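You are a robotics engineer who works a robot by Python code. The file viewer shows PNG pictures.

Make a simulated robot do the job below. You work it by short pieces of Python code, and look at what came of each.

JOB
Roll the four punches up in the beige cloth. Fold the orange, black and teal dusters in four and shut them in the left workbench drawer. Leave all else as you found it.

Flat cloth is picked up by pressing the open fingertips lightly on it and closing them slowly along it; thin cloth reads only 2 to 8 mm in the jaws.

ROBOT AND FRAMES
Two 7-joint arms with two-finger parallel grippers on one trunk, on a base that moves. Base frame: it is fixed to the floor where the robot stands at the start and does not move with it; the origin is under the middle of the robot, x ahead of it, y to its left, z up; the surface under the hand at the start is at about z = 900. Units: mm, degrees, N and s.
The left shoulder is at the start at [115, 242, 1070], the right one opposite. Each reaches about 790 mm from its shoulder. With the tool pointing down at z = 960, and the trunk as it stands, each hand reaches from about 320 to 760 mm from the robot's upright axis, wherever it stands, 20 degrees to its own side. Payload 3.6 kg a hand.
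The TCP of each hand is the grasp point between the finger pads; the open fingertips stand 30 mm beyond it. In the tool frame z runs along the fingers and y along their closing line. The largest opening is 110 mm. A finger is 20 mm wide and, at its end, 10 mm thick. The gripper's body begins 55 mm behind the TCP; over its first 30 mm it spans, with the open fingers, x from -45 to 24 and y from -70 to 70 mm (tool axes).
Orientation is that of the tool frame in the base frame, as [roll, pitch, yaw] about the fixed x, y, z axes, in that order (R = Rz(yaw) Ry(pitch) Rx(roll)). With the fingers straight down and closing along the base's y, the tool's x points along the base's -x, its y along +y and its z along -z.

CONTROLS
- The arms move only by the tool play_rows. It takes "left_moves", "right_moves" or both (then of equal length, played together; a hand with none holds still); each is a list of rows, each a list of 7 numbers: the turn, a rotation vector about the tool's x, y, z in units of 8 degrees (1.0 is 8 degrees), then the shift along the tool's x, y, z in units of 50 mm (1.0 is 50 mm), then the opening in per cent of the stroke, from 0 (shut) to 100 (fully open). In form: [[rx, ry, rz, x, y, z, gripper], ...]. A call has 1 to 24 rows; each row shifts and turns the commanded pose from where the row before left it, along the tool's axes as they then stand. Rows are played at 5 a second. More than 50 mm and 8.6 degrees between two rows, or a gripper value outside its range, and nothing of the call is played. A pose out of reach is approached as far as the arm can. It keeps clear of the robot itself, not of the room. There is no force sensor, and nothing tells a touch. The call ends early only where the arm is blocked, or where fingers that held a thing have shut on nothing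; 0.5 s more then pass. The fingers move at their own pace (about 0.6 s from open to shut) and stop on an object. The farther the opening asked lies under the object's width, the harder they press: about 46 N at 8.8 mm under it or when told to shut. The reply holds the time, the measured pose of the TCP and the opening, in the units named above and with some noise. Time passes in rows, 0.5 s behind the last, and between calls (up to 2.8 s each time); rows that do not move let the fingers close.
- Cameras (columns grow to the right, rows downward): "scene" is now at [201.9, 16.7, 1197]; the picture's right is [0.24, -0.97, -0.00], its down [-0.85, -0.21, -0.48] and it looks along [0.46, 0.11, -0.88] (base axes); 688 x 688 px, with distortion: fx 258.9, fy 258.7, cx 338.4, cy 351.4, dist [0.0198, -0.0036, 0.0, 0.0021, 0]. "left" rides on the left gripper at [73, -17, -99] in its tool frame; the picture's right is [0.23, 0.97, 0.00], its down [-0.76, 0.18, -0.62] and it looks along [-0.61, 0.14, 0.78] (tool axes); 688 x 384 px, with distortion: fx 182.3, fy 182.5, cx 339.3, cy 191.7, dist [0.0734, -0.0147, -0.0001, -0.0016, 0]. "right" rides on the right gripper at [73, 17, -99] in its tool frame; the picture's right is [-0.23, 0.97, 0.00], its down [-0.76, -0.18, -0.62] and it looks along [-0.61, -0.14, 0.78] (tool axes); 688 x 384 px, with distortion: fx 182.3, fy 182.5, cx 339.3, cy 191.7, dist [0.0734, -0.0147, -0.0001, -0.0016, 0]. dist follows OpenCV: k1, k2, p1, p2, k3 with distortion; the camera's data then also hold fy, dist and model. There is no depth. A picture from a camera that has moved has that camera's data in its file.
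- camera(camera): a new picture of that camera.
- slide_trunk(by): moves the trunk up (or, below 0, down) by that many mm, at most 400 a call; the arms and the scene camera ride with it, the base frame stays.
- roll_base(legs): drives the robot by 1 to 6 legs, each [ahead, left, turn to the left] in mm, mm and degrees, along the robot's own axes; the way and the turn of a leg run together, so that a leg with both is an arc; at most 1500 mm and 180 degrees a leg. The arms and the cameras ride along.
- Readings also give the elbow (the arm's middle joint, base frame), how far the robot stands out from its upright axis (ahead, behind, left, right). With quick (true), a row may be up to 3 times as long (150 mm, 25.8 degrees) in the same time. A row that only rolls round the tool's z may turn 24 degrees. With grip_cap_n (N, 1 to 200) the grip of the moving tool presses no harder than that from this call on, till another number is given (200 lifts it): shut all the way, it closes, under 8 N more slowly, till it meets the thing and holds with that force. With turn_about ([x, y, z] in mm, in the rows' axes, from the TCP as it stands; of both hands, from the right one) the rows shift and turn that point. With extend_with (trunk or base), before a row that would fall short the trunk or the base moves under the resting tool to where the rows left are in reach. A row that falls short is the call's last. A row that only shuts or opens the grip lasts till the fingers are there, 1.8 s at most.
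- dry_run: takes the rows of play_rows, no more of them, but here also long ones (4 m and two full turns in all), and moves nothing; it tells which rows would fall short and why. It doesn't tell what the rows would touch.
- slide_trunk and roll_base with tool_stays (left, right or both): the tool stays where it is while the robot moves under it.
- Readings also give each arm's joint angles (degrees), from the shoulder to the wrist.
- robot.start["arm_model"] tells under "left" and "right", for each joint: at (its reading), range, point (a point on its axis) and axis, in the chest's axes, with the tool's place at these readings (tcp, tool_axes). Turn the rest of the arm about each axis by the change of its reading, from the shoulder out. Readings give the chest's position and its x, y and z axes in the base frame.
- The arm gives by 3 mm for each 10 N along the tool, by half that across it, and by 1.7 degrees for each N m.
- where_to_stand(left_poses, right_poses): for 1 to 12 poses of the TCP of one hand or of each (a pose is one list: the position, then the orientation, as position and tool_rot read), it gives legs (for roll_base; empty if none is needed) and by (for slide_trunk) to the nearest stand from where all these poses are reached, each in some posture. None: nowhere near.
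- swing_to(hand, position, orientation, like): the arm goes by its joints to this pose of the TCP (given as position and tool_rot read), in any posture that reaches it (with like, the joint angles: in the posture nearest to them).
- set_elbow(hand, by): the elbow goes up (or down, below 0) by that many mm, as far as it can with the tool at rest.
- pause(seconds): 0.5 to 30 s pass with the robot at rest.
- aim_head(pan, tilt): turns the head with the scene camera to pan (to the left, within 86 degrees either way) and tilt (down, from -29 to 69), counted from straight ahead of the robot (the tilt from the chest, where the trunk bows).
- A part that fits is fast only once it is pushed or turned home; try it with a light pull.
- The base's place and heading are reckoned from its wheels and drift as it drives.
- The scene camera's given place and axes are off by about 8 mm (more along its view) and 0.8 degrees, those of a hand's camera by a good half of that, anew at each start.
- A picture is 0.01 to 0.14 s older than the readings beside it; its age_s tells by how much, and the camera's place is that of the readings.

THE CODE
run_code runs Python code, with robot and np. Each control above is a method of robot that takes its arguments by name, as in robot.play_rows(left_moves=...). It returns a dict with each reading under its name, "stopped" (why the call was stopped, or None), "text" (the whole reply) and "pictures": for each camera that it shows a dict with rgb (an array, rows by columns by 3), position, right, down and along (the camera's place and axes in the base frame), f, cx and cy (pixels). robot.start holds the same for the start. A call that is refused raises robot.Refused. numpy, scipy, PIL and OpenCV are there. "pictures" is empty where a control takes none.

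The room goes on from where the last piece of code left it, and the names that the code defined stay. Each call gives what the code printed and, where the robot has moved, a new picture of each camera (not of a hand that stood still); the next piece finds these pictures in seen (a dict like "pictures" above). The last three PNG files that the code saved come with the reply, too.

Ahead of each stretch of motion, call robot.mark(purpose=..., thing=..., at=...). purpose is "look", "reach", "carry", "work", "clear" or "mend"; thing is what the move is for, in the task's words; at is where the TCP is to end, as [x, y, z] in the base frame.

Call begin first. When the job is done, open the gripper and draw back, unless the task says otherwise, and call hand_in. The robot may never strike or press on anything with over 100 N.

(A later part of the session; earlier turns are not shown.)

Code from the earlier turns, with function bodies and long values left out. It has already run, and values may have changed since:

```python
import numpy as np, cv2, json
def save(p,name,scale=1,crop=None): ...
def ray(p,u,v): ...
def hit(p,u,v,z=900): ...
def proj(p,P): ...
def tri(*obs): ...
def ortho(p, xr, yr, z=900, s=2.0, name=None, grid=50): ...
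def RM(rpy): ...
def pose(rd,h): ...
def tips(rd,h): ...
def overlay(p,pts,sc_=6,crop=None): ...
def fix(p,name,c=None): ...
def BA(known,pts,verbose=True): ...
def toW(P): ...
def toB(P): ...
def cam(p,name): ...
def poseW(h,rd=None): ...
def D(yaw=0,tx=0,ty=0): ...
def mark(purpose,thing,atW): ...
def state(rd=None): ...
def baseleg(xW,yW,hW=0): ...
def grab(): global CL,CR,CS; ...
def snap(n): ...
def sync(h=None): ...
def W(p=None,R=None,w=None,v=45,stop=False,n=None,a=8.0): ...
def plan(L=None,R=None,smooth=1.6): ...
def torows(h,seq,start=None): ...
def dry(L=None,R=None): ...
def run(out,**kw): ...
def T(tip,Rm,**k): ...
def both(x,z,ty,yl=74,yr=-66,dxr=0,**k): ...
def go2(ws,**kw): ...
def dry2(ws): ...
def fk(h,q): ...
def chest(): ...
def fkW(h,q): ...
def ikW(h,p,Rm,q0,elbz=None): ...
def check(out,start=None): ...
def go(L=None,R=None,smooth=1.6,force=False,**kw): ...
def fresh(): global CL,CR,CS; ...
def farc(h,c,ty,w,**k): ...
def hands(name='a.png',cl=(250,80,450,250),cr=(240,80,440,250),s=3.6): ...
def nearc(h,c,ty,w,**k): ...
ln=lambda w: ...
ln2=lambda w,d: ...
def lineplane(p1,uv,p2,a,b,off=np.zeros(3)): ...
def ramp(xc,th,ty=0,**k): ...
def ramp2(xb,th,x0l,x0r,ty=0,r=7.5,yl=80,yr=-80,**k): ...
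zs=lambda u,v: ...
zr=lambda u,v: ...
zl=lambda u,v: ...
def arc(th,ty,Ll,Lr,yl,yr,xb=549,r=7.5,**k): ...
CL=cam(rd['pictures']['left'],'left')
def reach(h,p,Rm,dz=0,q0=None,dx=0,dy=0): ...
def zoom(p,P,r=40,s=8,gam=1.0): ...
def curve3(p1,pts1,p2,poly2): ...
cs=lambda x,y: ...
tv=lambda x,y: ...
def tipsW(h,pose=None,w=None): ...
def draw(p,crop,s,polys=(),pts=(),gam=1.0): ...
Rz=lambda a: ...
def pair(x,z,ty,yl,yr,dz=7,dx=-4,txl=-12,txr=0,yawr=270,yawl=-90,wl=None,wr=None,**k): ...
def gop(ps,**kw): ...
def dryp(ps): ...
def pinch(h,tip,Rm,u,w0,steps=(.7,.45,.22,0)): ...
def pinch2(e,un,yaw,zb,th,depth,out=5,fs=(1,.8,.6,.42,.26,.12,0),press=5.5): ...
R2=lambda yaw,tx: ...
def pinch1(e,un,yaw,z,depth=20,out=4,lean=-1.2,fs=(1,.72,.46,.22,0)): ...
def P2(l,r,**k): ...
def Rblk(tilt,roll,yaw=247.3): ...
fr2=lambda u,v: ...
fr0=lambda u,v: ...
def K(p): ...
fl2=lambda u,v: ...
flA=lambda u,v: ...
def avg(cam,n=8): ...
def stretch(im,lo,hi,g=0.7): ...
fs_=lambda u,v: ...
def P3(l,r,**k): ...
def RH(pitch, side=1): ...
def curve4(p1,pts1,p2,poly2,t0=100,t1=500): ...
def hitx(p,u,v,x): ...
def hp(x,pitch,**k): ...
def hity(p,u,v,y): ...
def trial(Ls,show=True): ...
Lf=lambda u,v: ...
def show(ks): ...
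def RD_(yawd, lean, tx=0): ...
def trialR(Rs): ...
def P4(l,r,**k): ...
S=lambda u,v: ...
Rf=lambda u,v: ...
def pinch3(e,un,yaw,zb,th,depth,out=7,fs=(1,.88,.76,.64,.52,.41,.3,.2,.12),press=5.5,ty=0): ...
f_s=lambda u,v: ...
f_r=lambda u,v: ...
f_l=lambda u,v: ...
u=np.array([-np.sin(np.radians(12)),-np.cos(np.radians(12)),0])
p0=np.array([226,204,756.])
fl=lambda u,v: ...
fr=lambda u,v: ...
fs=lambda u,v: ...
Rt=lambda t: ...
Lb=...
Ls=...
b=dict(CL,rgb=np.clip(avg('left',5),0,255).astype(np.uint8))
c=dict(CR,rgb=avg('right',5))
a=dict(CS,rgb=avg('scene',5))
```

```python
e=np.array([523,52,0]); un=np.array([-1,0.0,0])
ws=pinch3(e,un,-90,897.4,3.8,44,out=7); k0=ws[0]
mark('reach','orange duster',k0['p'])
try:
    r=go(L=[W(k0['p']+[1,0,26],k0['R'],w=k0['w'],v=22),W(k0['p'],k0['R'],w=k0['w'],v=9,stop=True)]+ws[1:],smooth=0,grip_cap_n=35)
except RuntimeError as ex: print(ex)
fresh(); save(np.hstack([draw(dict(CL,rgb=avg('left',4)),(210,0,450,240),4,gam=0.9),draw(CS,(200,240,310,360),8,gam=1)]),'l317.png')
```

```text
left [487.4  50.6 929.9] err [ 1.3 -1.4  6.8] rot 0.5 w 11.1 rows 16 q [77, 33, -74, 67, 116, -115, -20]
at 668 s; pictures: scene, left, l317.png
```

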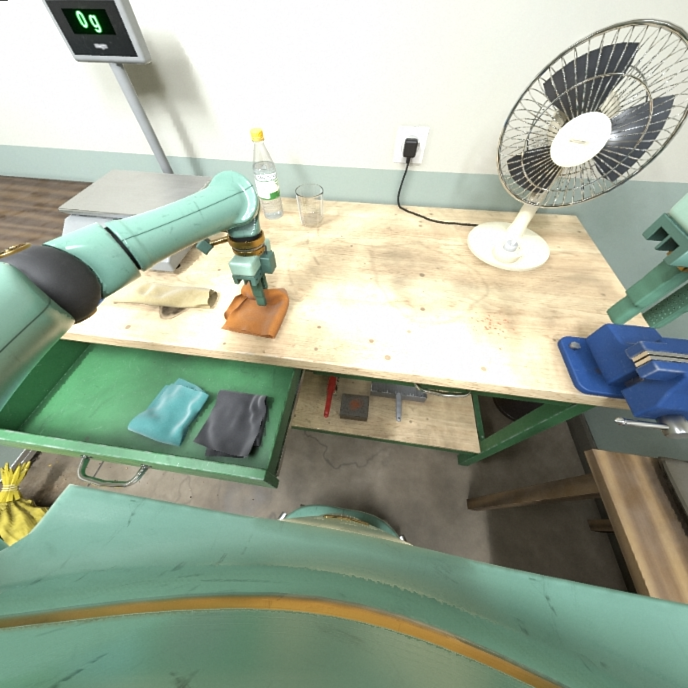

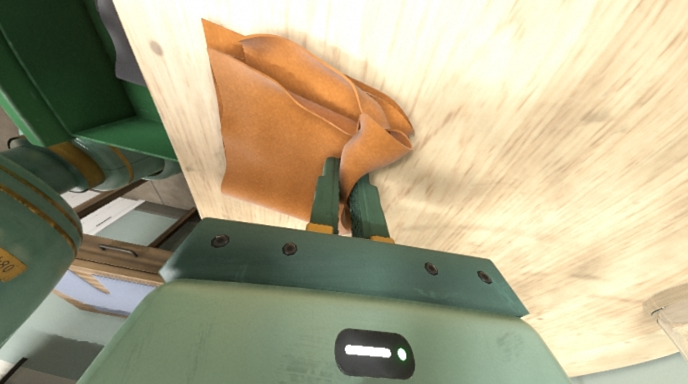

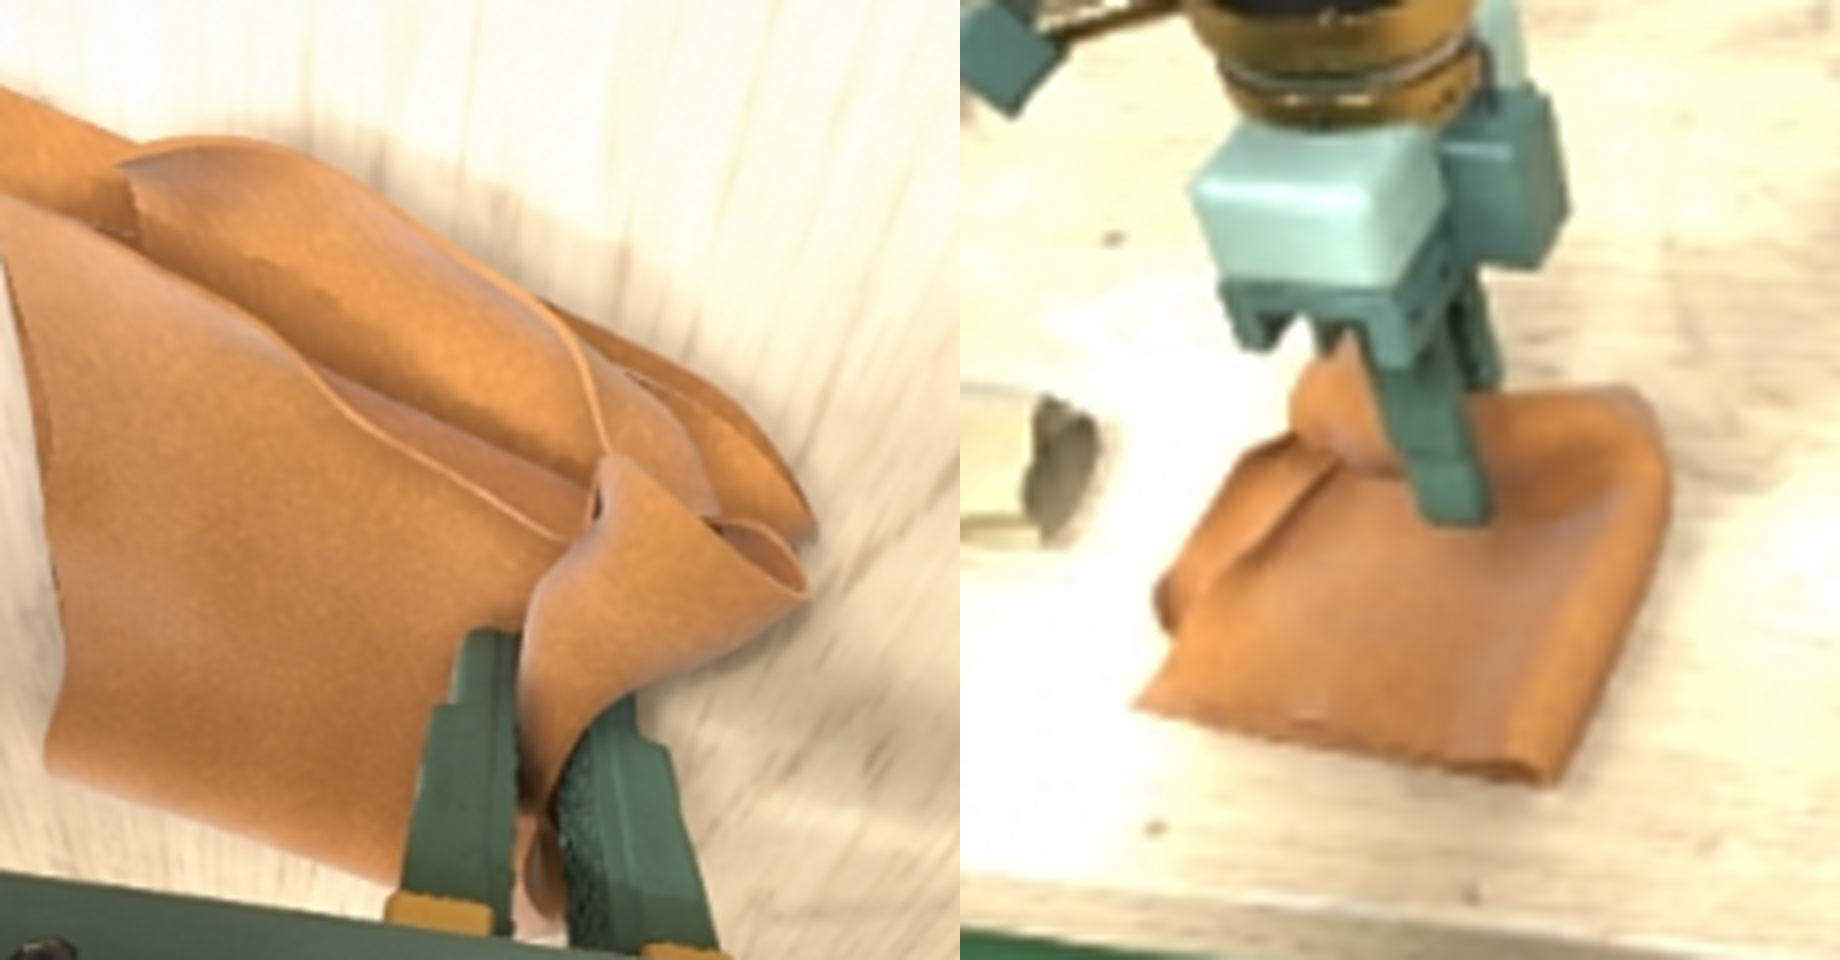

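```python
mark('carry','orange duster',np.array([226,365,785]))
r=go(L=[T((482,52,913),D(-90,0,3),v=8),T((474,52,958),D(-90,0,0),v=15)])
fresh(); save(np.hstack([draw(dict(CL,rgb=avg('left',4)),(210,0,450,240),4,gam=0.9),draw(CS,(195,240,305,360),8,gam=1)]),'l318.png')
```

```text
left [473.9  51.1 988.9] err [-0.1 -0.9  0.9] rot 0.1 w 3.8 rows 6 q [81, 41, -74, 83, 116, -116, -11]
at 669 s; pictures: scene, left, l318.png
```

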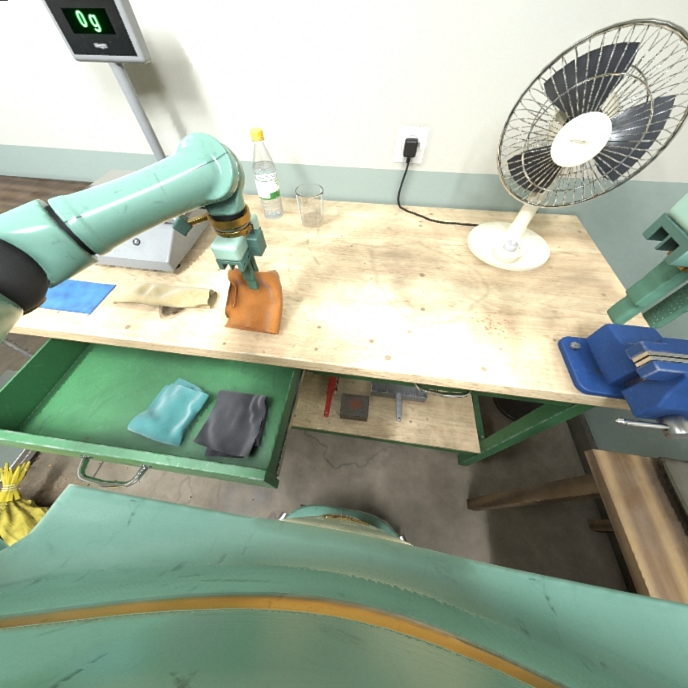

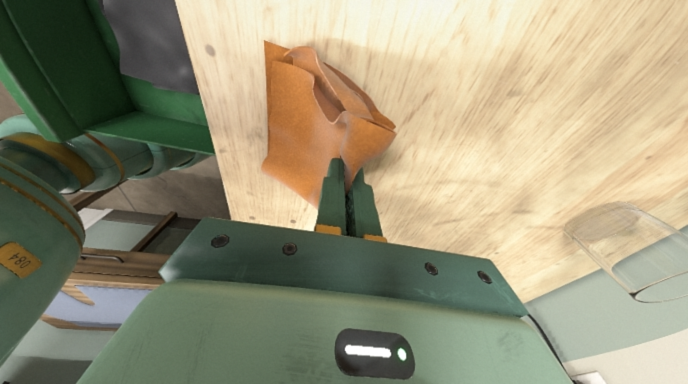

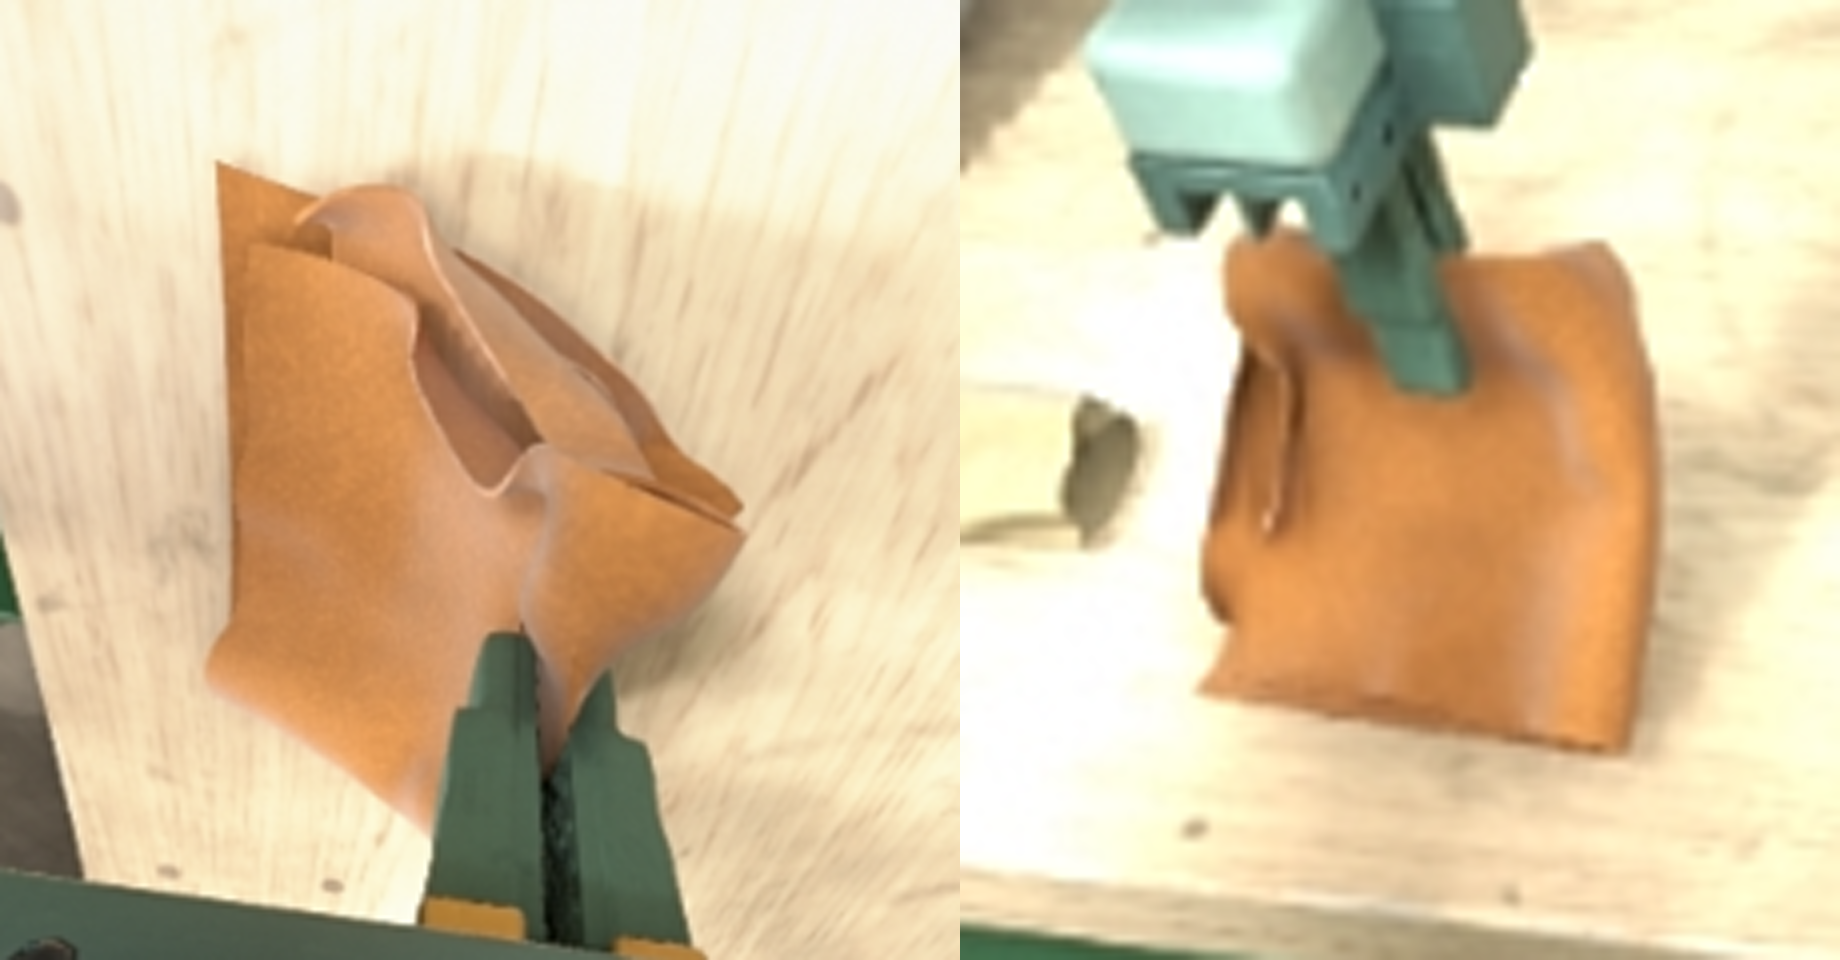

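```python
b=dict(CL)
print(proj(b,np.array([[515,108,900.],[500,108,960.]])))
Ls=[T((458,53,1002),D(-92),v=20),T((436,66,1055),D(-102),v=24),T((365,160,1078),D(-128,2,-2),v=34),T((275,320,1045),D(-162,14,-5),v=36),T((238,460,978),D(-178,32,-6),v=32),T((232,512,920),D(-180,43,-6),v=20),T((232,518,898),D(-180,46,-6),v=10)]
L2=[T((232,510,876),D(-180,50,-6),v=12),T((231,468,856),D(-180,50,-6),v=22),T((230,428,828),D(-180,44,-6),v=20),T((229,402,806),D(-180,30,-6),v=16),T((228,374,788),D(-180,4,-6),v=12),T((227,360,757),D(-182,0,-6),v=8)]
print(trial(Ls+L2,False)); print(robot.start['arm_model']['left']['range'])
```

```text
[[403.6  88.9]
 [405.4 102.4]]
41 True
True
[[-66.0, 170.0], [-23.0, 147.0], [-147.0, 147.0], [2.0, 144.0], [-164.0, 164.0], [-164.0, 164.0], [-172.0, 172.0]]
at 669 s; pictures: scene
```

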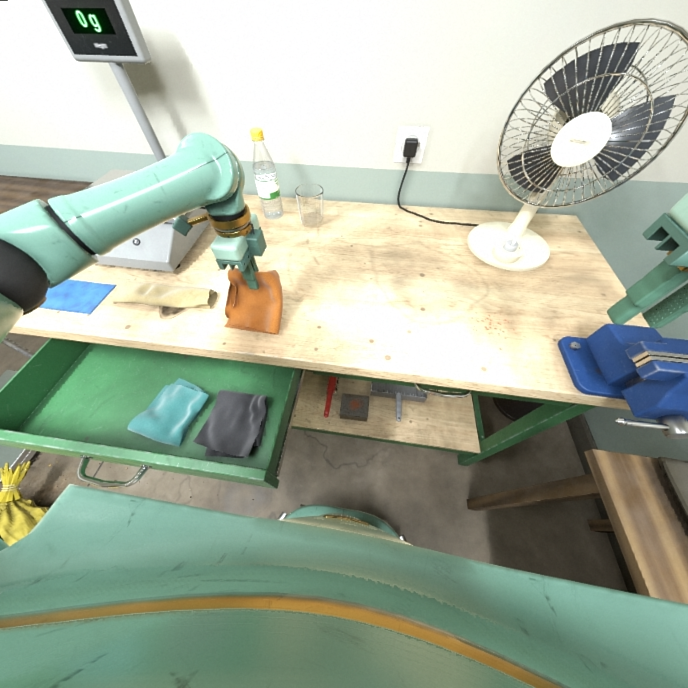

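```python
c=dict(CR,rgb=avg('right',6)); uv=proj(c,np.array([[474,52,940.]]))[0]; print(uv)
u0,v0=int(uv[0])-50,int(uv[1])-50
save(draw(c,(u0,v0,u0+110,v0+100),10),'r319.png')
```

```text
[-54.1  75. ]
at 669 s; pictures: r319.png
```

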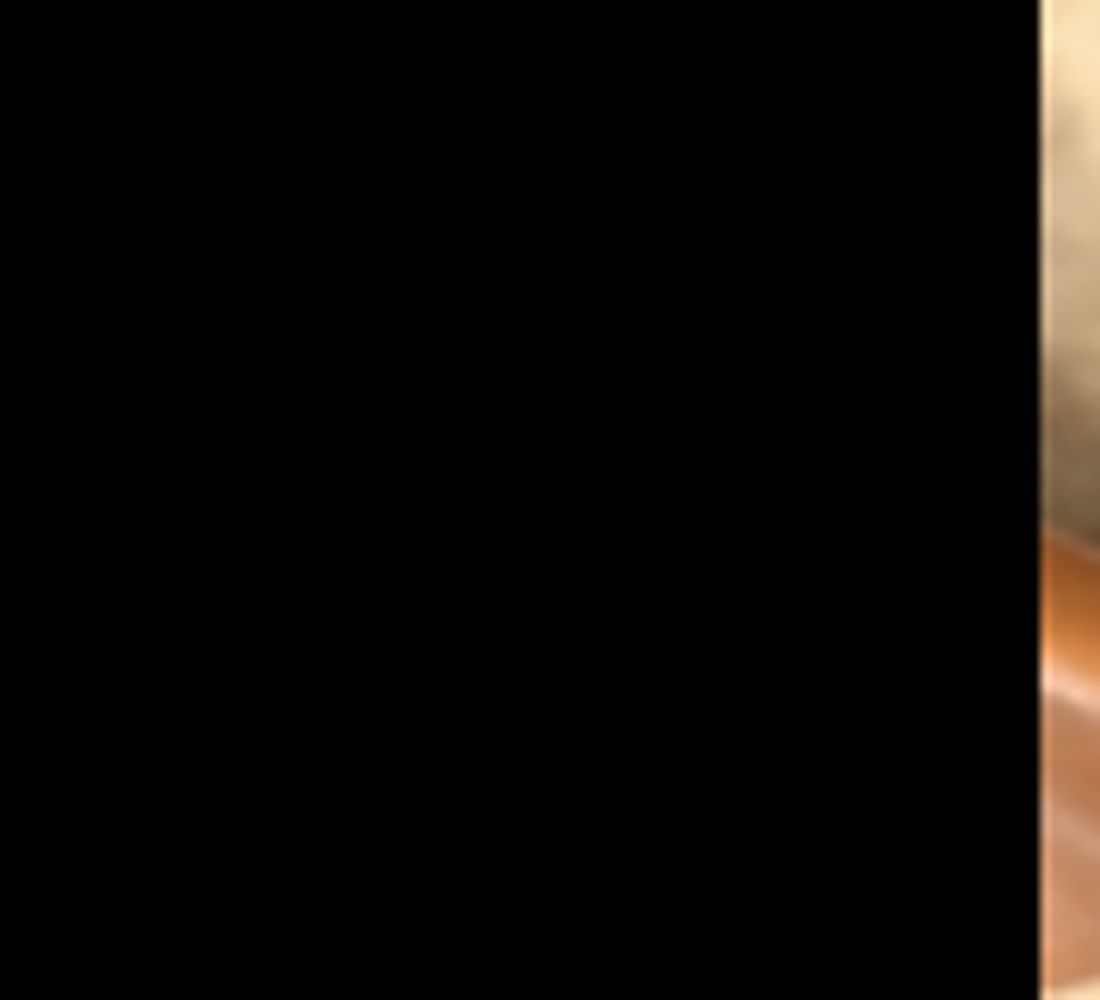

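```python
r=go(L=[T((458,53,1005),D(-92),v=17)])
fresh(); save(np.hstack([draw(dict(CL,rgb=avg('left',4)),(210,0,450,240),4,gam=0.9),draw(CS,(180,235,290,355),8,gam=1)]),'l320.png')
```

```text
left [ 457.8   52.8 1035.6] err [-0.2 -0.2  0.6] rot 0.1 w 3.8 rows 3 q [87, 44, -75, 89, 125, -121, -6]
at 671 s; pictures: scene, left, l320.png
```

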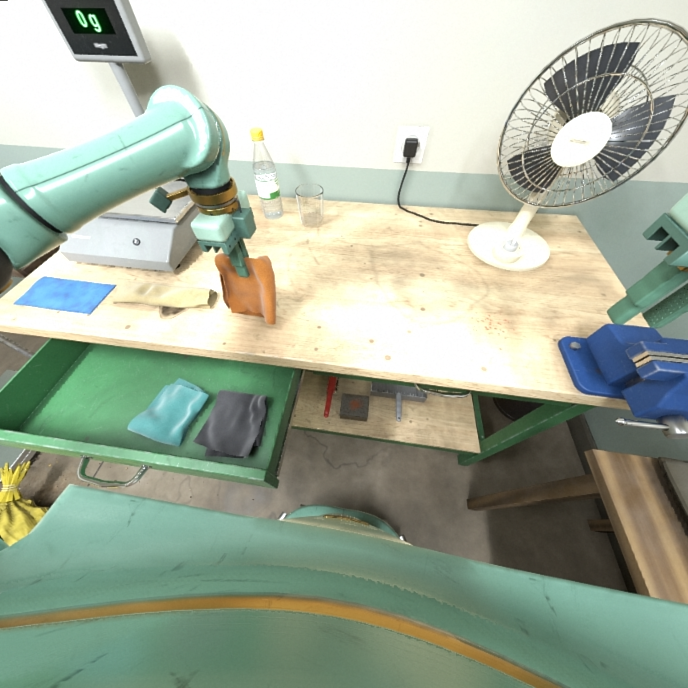

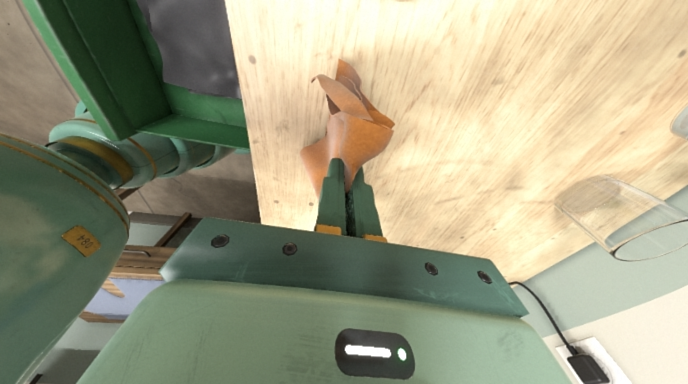

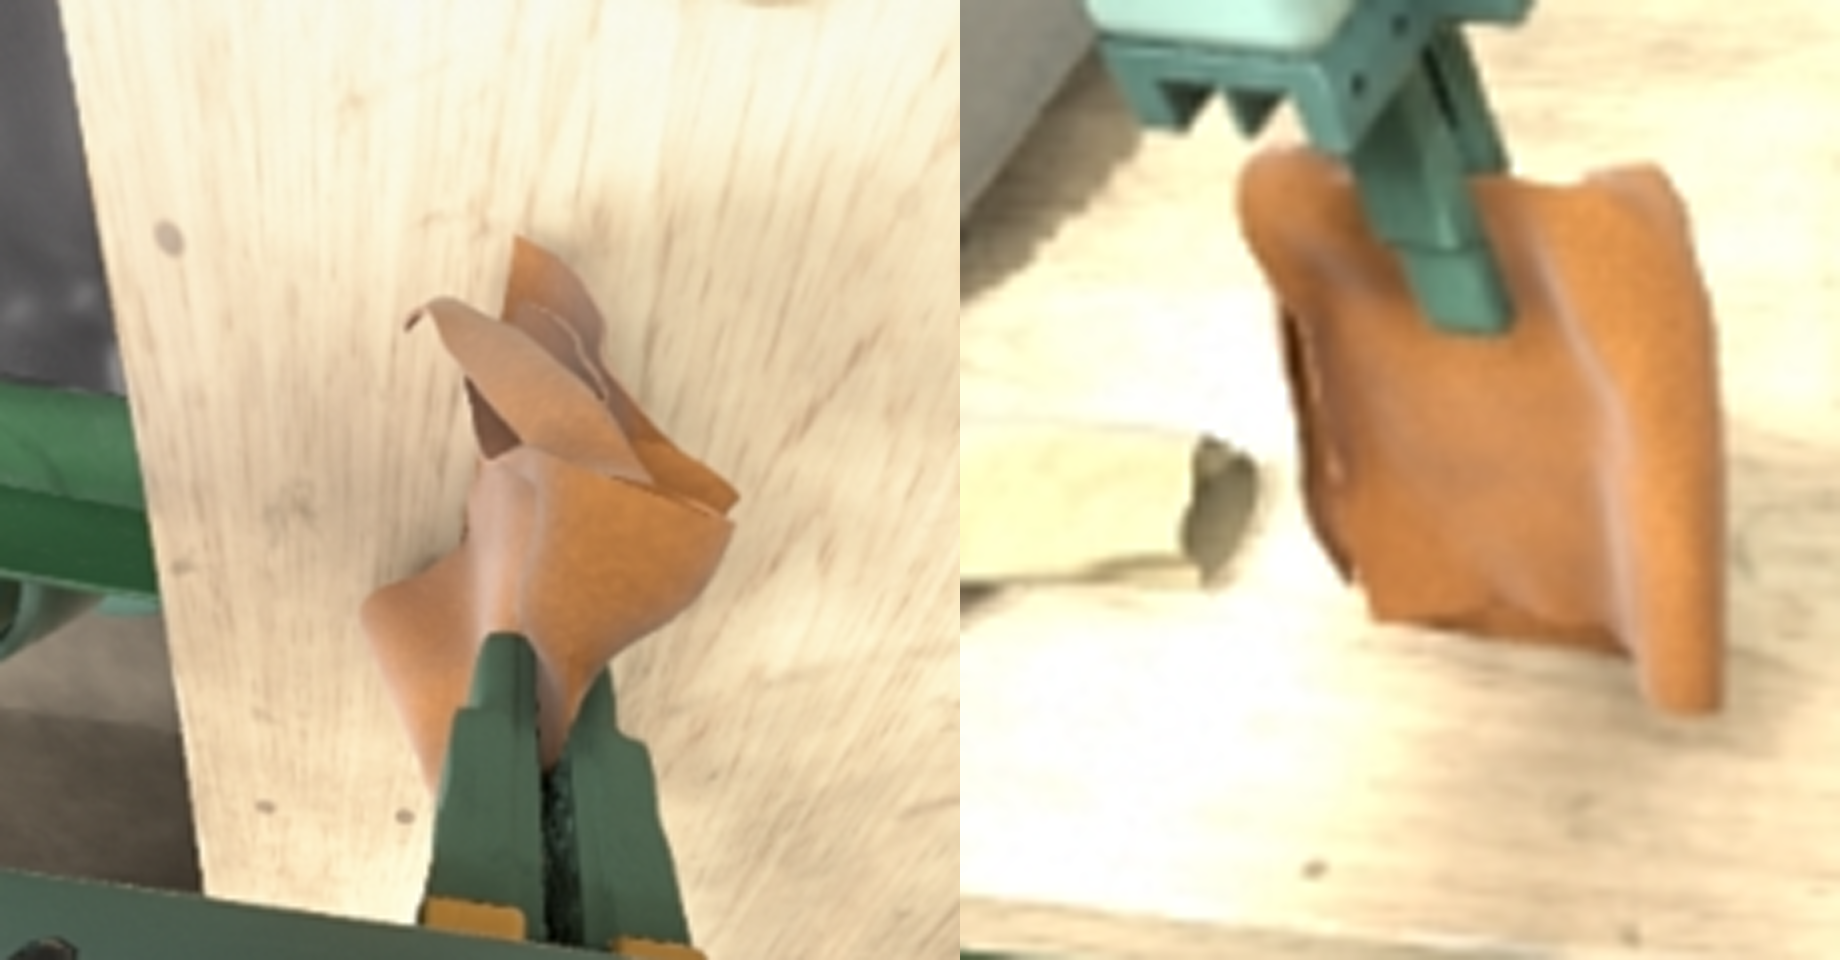

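```python
r=go(L=Ls[1:])
fresh(); b=dict(CL,rgb=avg('left',5)); a=dict(CS,rgb=avg('scene',5)); c=dict(CR,rgb=avg('right',5))
save(np.hstack([draw(b,(260,20,480,220),4.5,gam=0.7),draw(a,(0,320,140,449),7,gam=0.7)[:900]]),'l321.png')
```

```text
left [230.9 495.5 918.8] err [ 1.1 -0.9  0.1] rot 0.5 w 3.6 rows 22 q [63, 96, -94, 100, 55, -76, -122]
at 676 s; pictures: scene, left, l321.png
```

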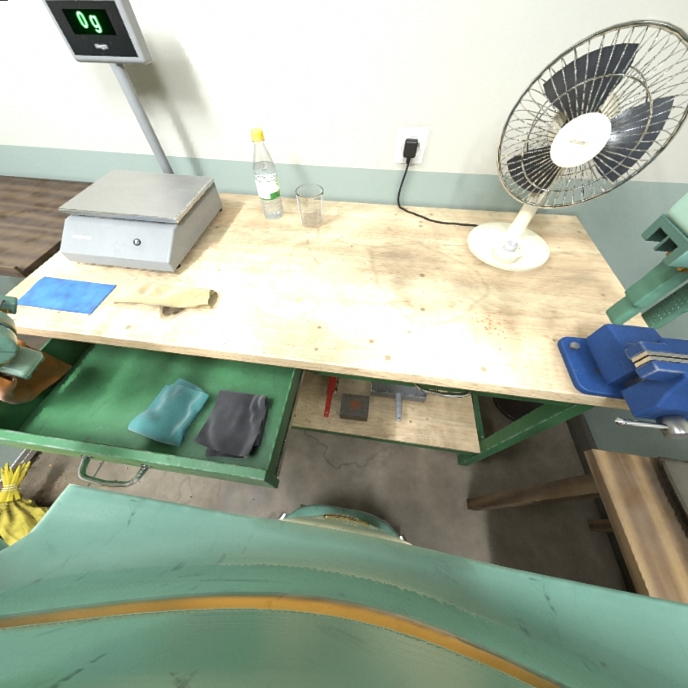

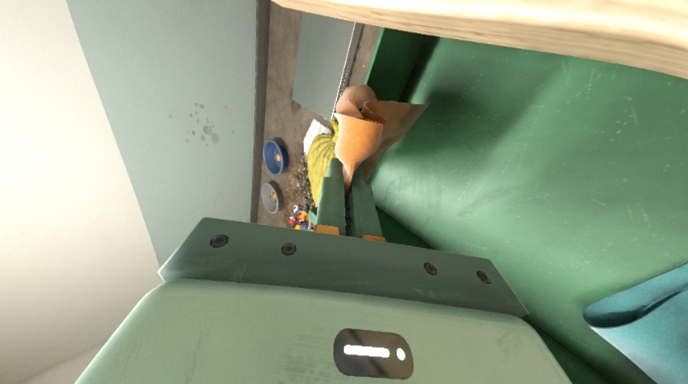

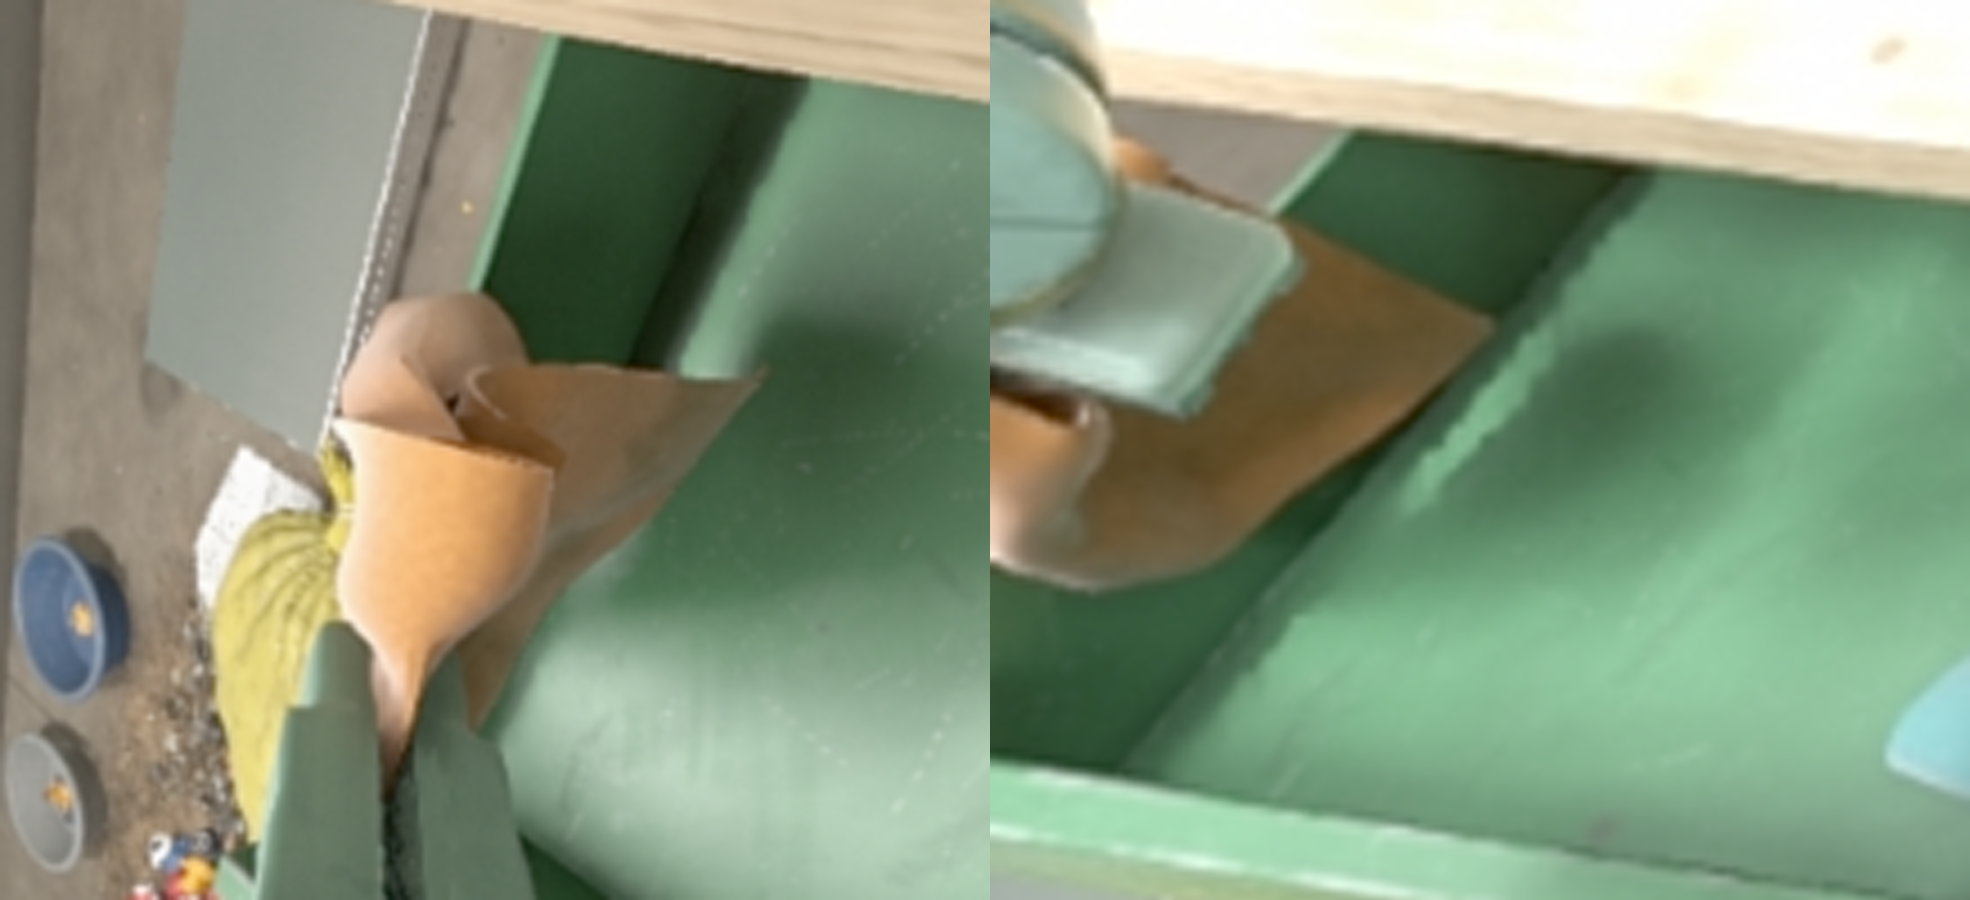

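```python
fl=lambda u,v:(260+u/4.5-.5,20+v/4.5-.5); fs=lambda u,v:((u-990)/7-.5,320+v/7-.5)
print('L1',tri((b,*fl(766,368)),(a,*fs(1495,322))))
hs=[fs(*p) for p in [(1495,322),(1410,412),(1300,490),(1220,555),(1090,592),(995,562)]]
print(curve4(b,[fl(*p) for p in [(766,368),(700,455),(640,530),(560,595),(520,660),(480,730)]],a,hs,100,330))
print(proj(c,np.array([[232,518,898],[280,518,785.]])))
save(draw(c,(0,130,110,250),8,gam=0.6),'r322.png')
save(draw(b,(320,70,440,200),8,gam=0.8),'l322.png')
save(draw(b,(560,230,688,384),6,gam=0.6),'l322b.png')
```

```text
L1 (array([299.8, 518.5, 786.9]), [5.9, 5.9])
[[294.5 523.8 780.5   0.2]
 [272.3 529.8 777.2   0.1]
 [250.5 533.9 780.7   0.1]
 [223.  549.6 777.    0.1]
 [203.8 546.5 789.7   0.2]
 [187.6 538.6 810.9   0.1]]
[[-31.8 219.4]
 [ -0.9 179.5]]
at 676 s; pictures: r322.png, l322.png, l322b.png
```

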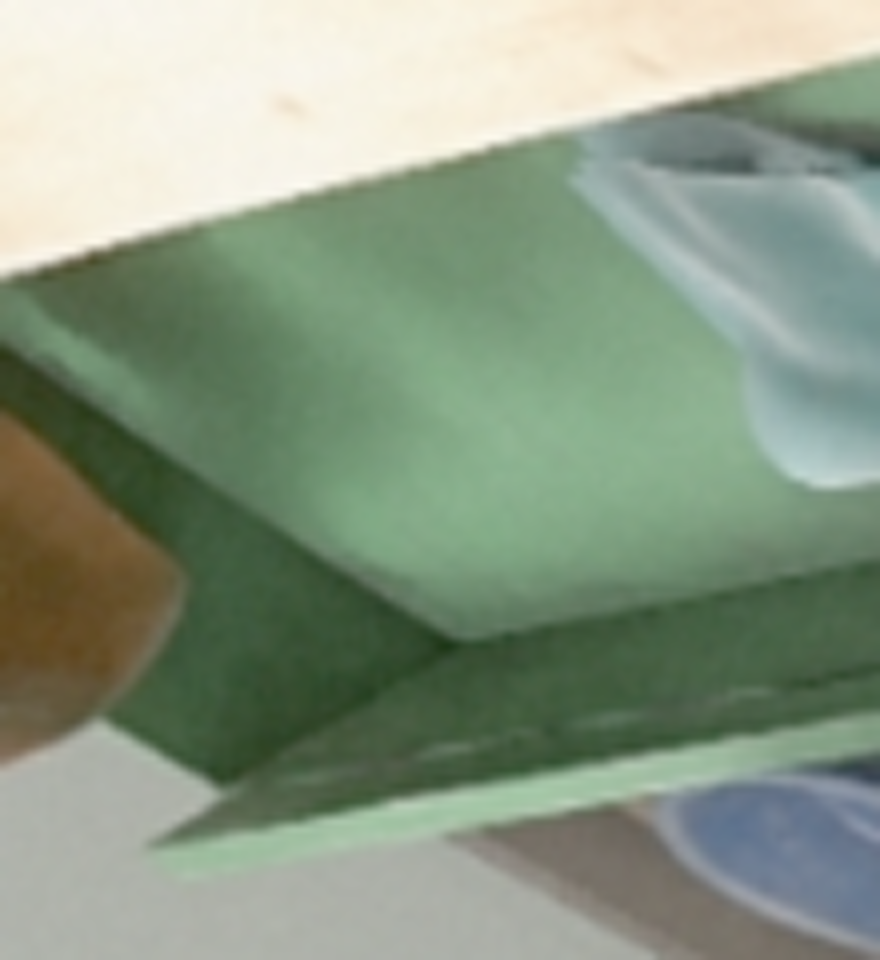

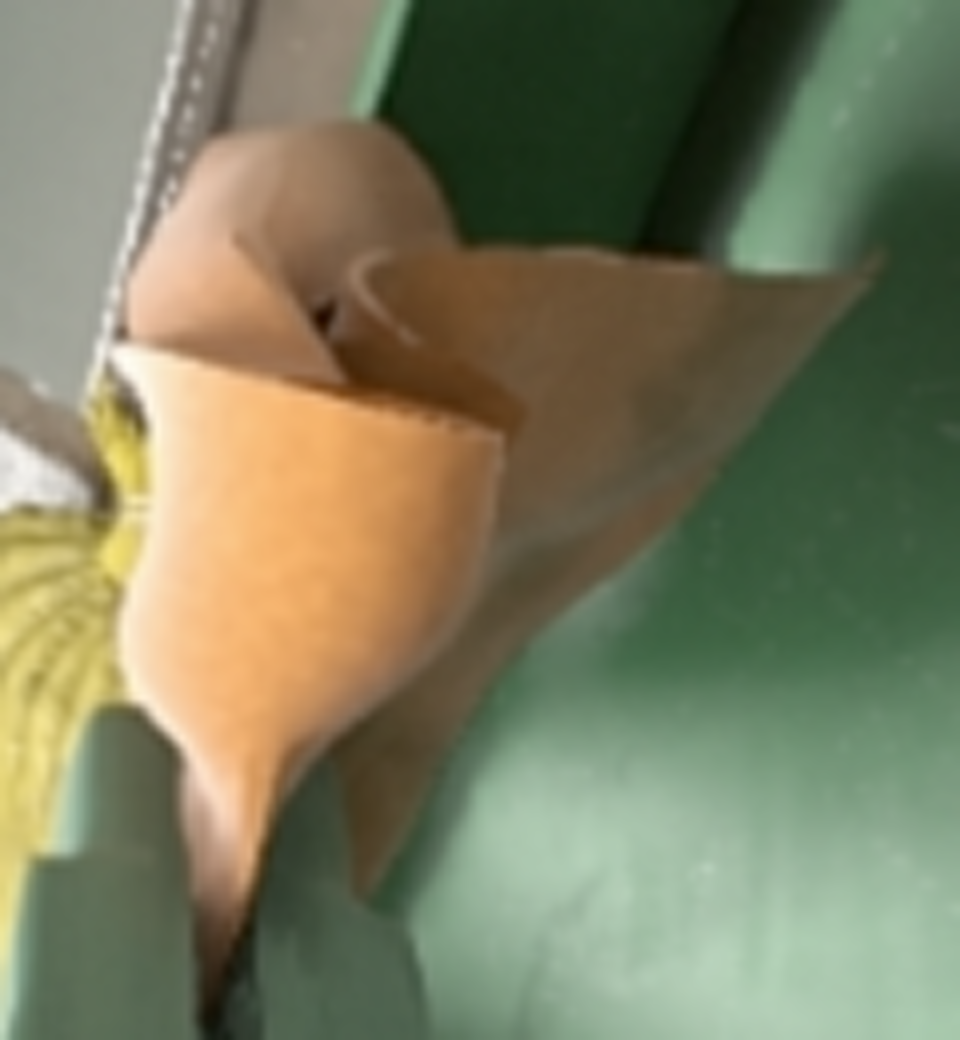

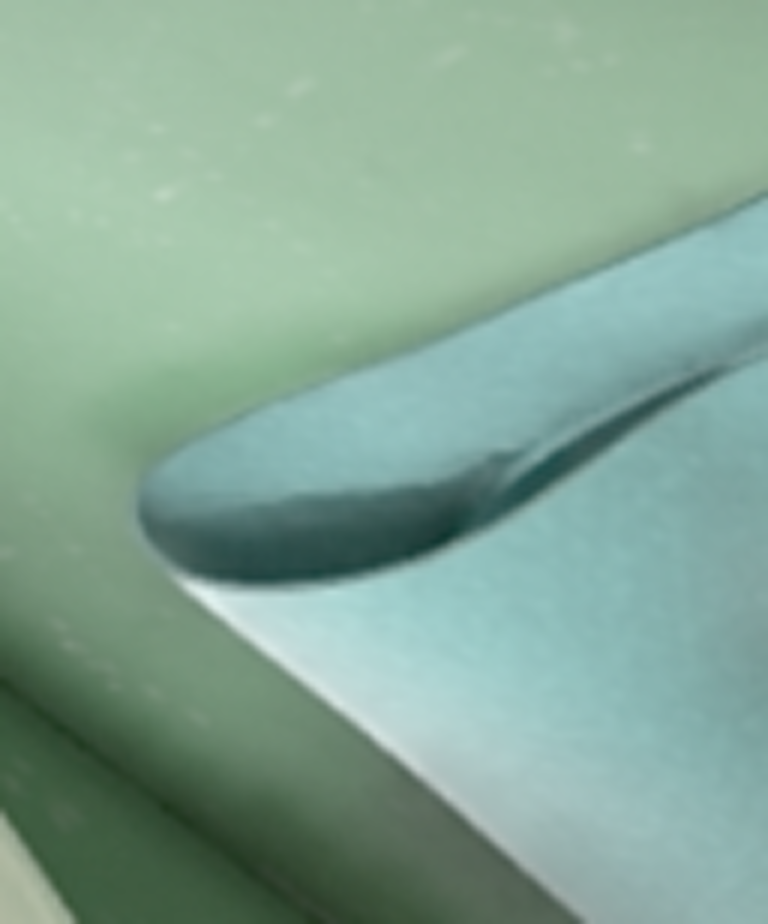

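```python
L2=[T((232,511,872),D(-180,50,-6),v=12),T((231,467,852),D(-180,50,-6),v=22),T((230,428,826),D(-180,43,-6),v=20),T((229,402,805),D(-180,28,-6),v=16),T((228,378,788),D(-180,6,-6),v=12)]
r=go(L=L2)
fresh(); b=dict(CL,rgb=avg('left',5)); a=dict(CS,rgb=avg('scene',5)); c=dict(CR,rgb=avg('right',5))
save(draw(b,(200,0,440,230),5,gam=0.75),'l323.png')
save(np.hstack([draw(a,(40,340,170,450),7,gam=0.7),draw(c,(0,125,120,235),7,gam=0.6)]),'s323.png')
```

```text
left [225.9 374.5 818.5] err [ 1.  -0.3  0.8] rot 0.4 w 3.6 rows 12 q [56, 93, -94, 97, 87, -46, -154]
at 679 s; pictures: scene, left, l323.png, s323.png
```

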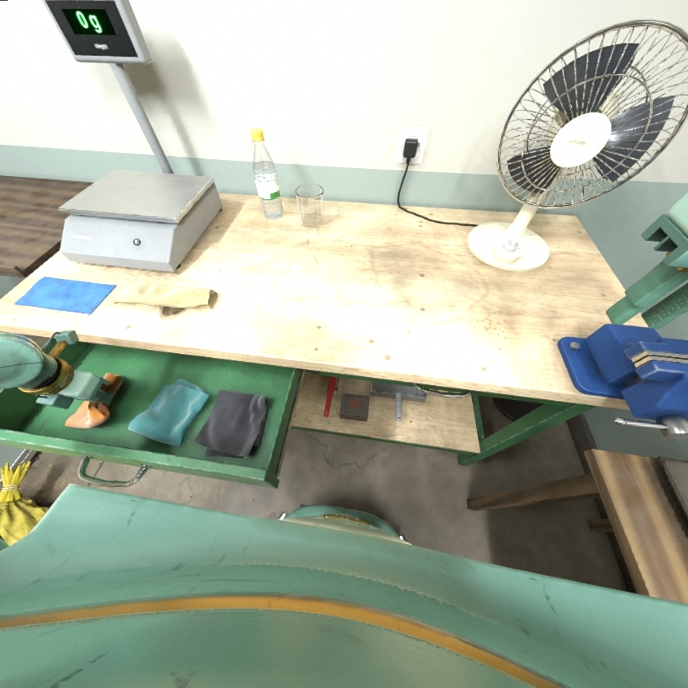

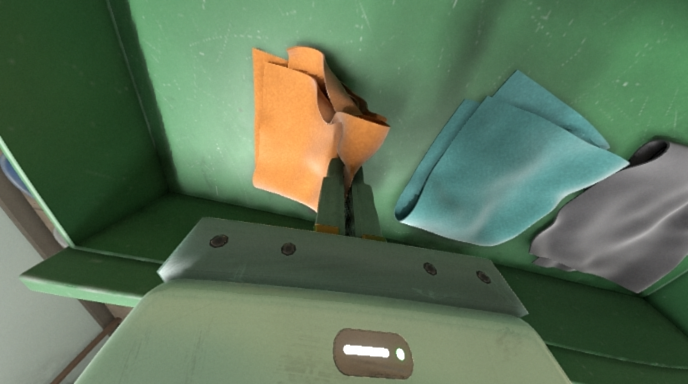

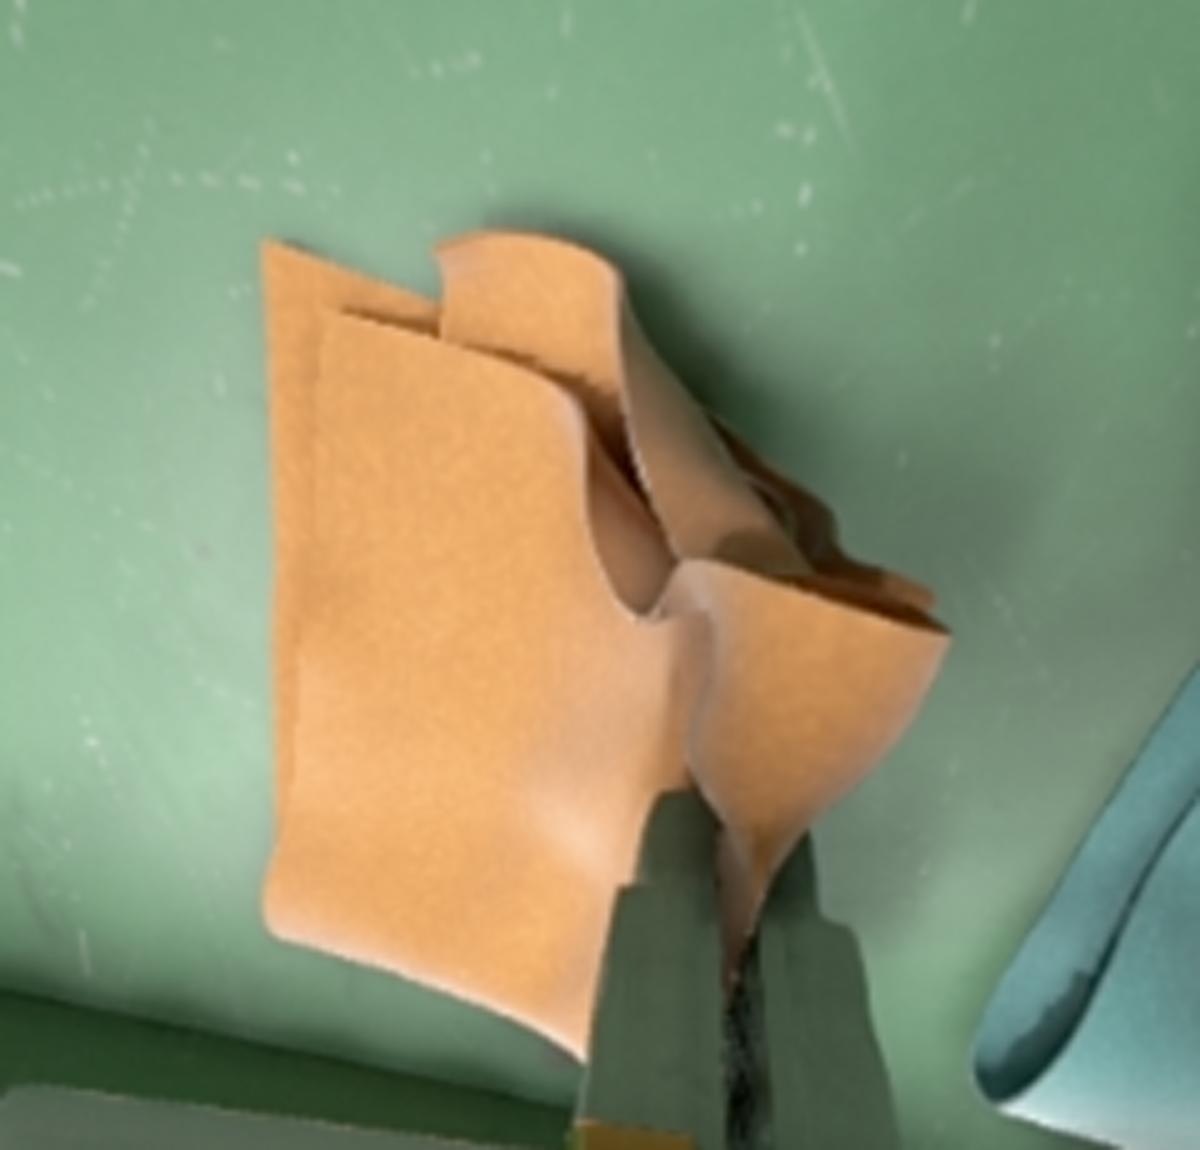

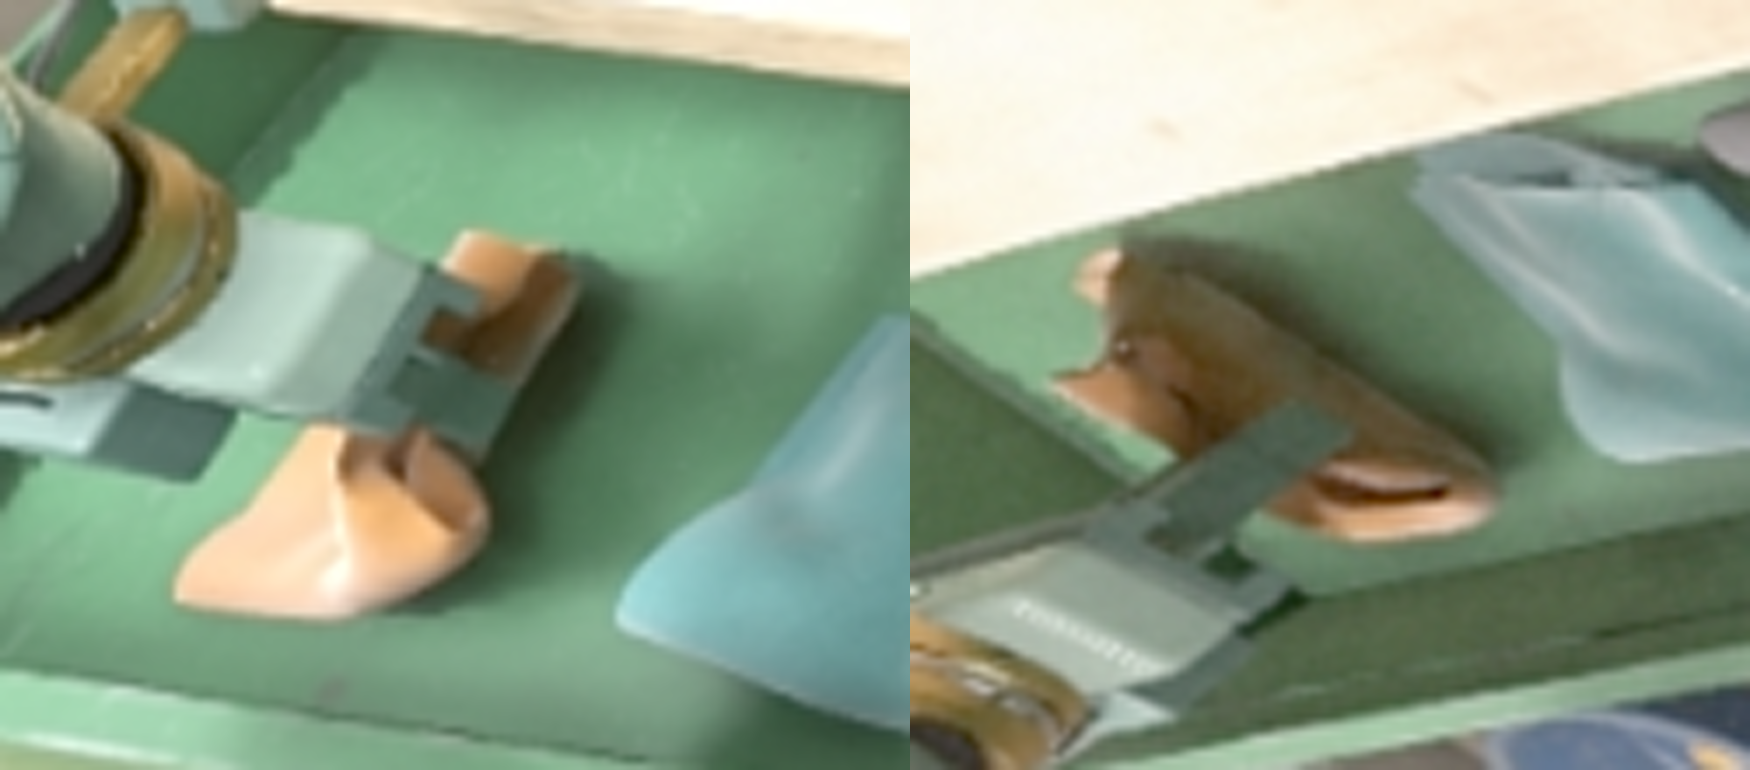

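```python
print([hit(b,*uv,750).round() for uv in [(252.3,47.5),(253,185),(287,48),(266,62)]])
p0=np.array([227,359,756.]); u=np.array([0,-1.,0]); Rt=lambda t:D(-180,t,-6)
r=go(L=[T((227,366,774),Rt(2),v=9),T(p0,Rt(2),v=8)])
fresh(); i1=draw(dict(CL,rgb=avg('left',4)),(200,0,440,230),4,gam=0.75)
mark('clear','orange duster',np.array([240,365,915]))
Lb=[T(p0+5*u+[0,0,1],Rt(4),w=14,n=1),T(p0+12*u+[0,0,3],Rt(4),w=27,n=1),T(p0+21*u+[0,0,6],Rt(3),w=32,n=1),T(p0+29*u+[0,0,12],Rt(2),w=30,n=1),T(p0+32*u+[0,0,24],Rt(2),w=30,n=1),T(p0+30*u+[0,0,50],Rt(2),w=32,n=1),T((230,345,848),D(-174,2,-5),w=34,v=30),T((236,362,885),D(-166,2,-4),w=34,v=30)]
r=go(L=Lb)
fresh(); b=dict(CL,rgb=np.clip(avg('left',6),0,255).astype(np.uint8)); a=dict(CS,rgb=avg('scene',5))
save(i1,'l324.png')
ortho(b,(130,350),(250,520),752,4,'o324.png')
save(draw(a,(50,350,215,460),7,gam=0.65),'s324.png')
```

```text
[array([292., 467., 750.]), array([166., 472., 750.]), array([297., 441., 750.]), array([285., 457., 750.])]
left [224.6 357.1 785.7] err [ 0.7 -0.8 -0.1] rot 0.4 w 3.6 rows 5 q [53, 88, -96, 93, 91, -40, -159]
left [234.1 361.3 915.5] err [0.2 0.4 0.6] rot 0.3 w 34.6 rows 9 q [67, 101, -88, 105, 104, -68, -141]
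at 683 s; pictures: scene, left, l324.png, o324.png, s324.png
```

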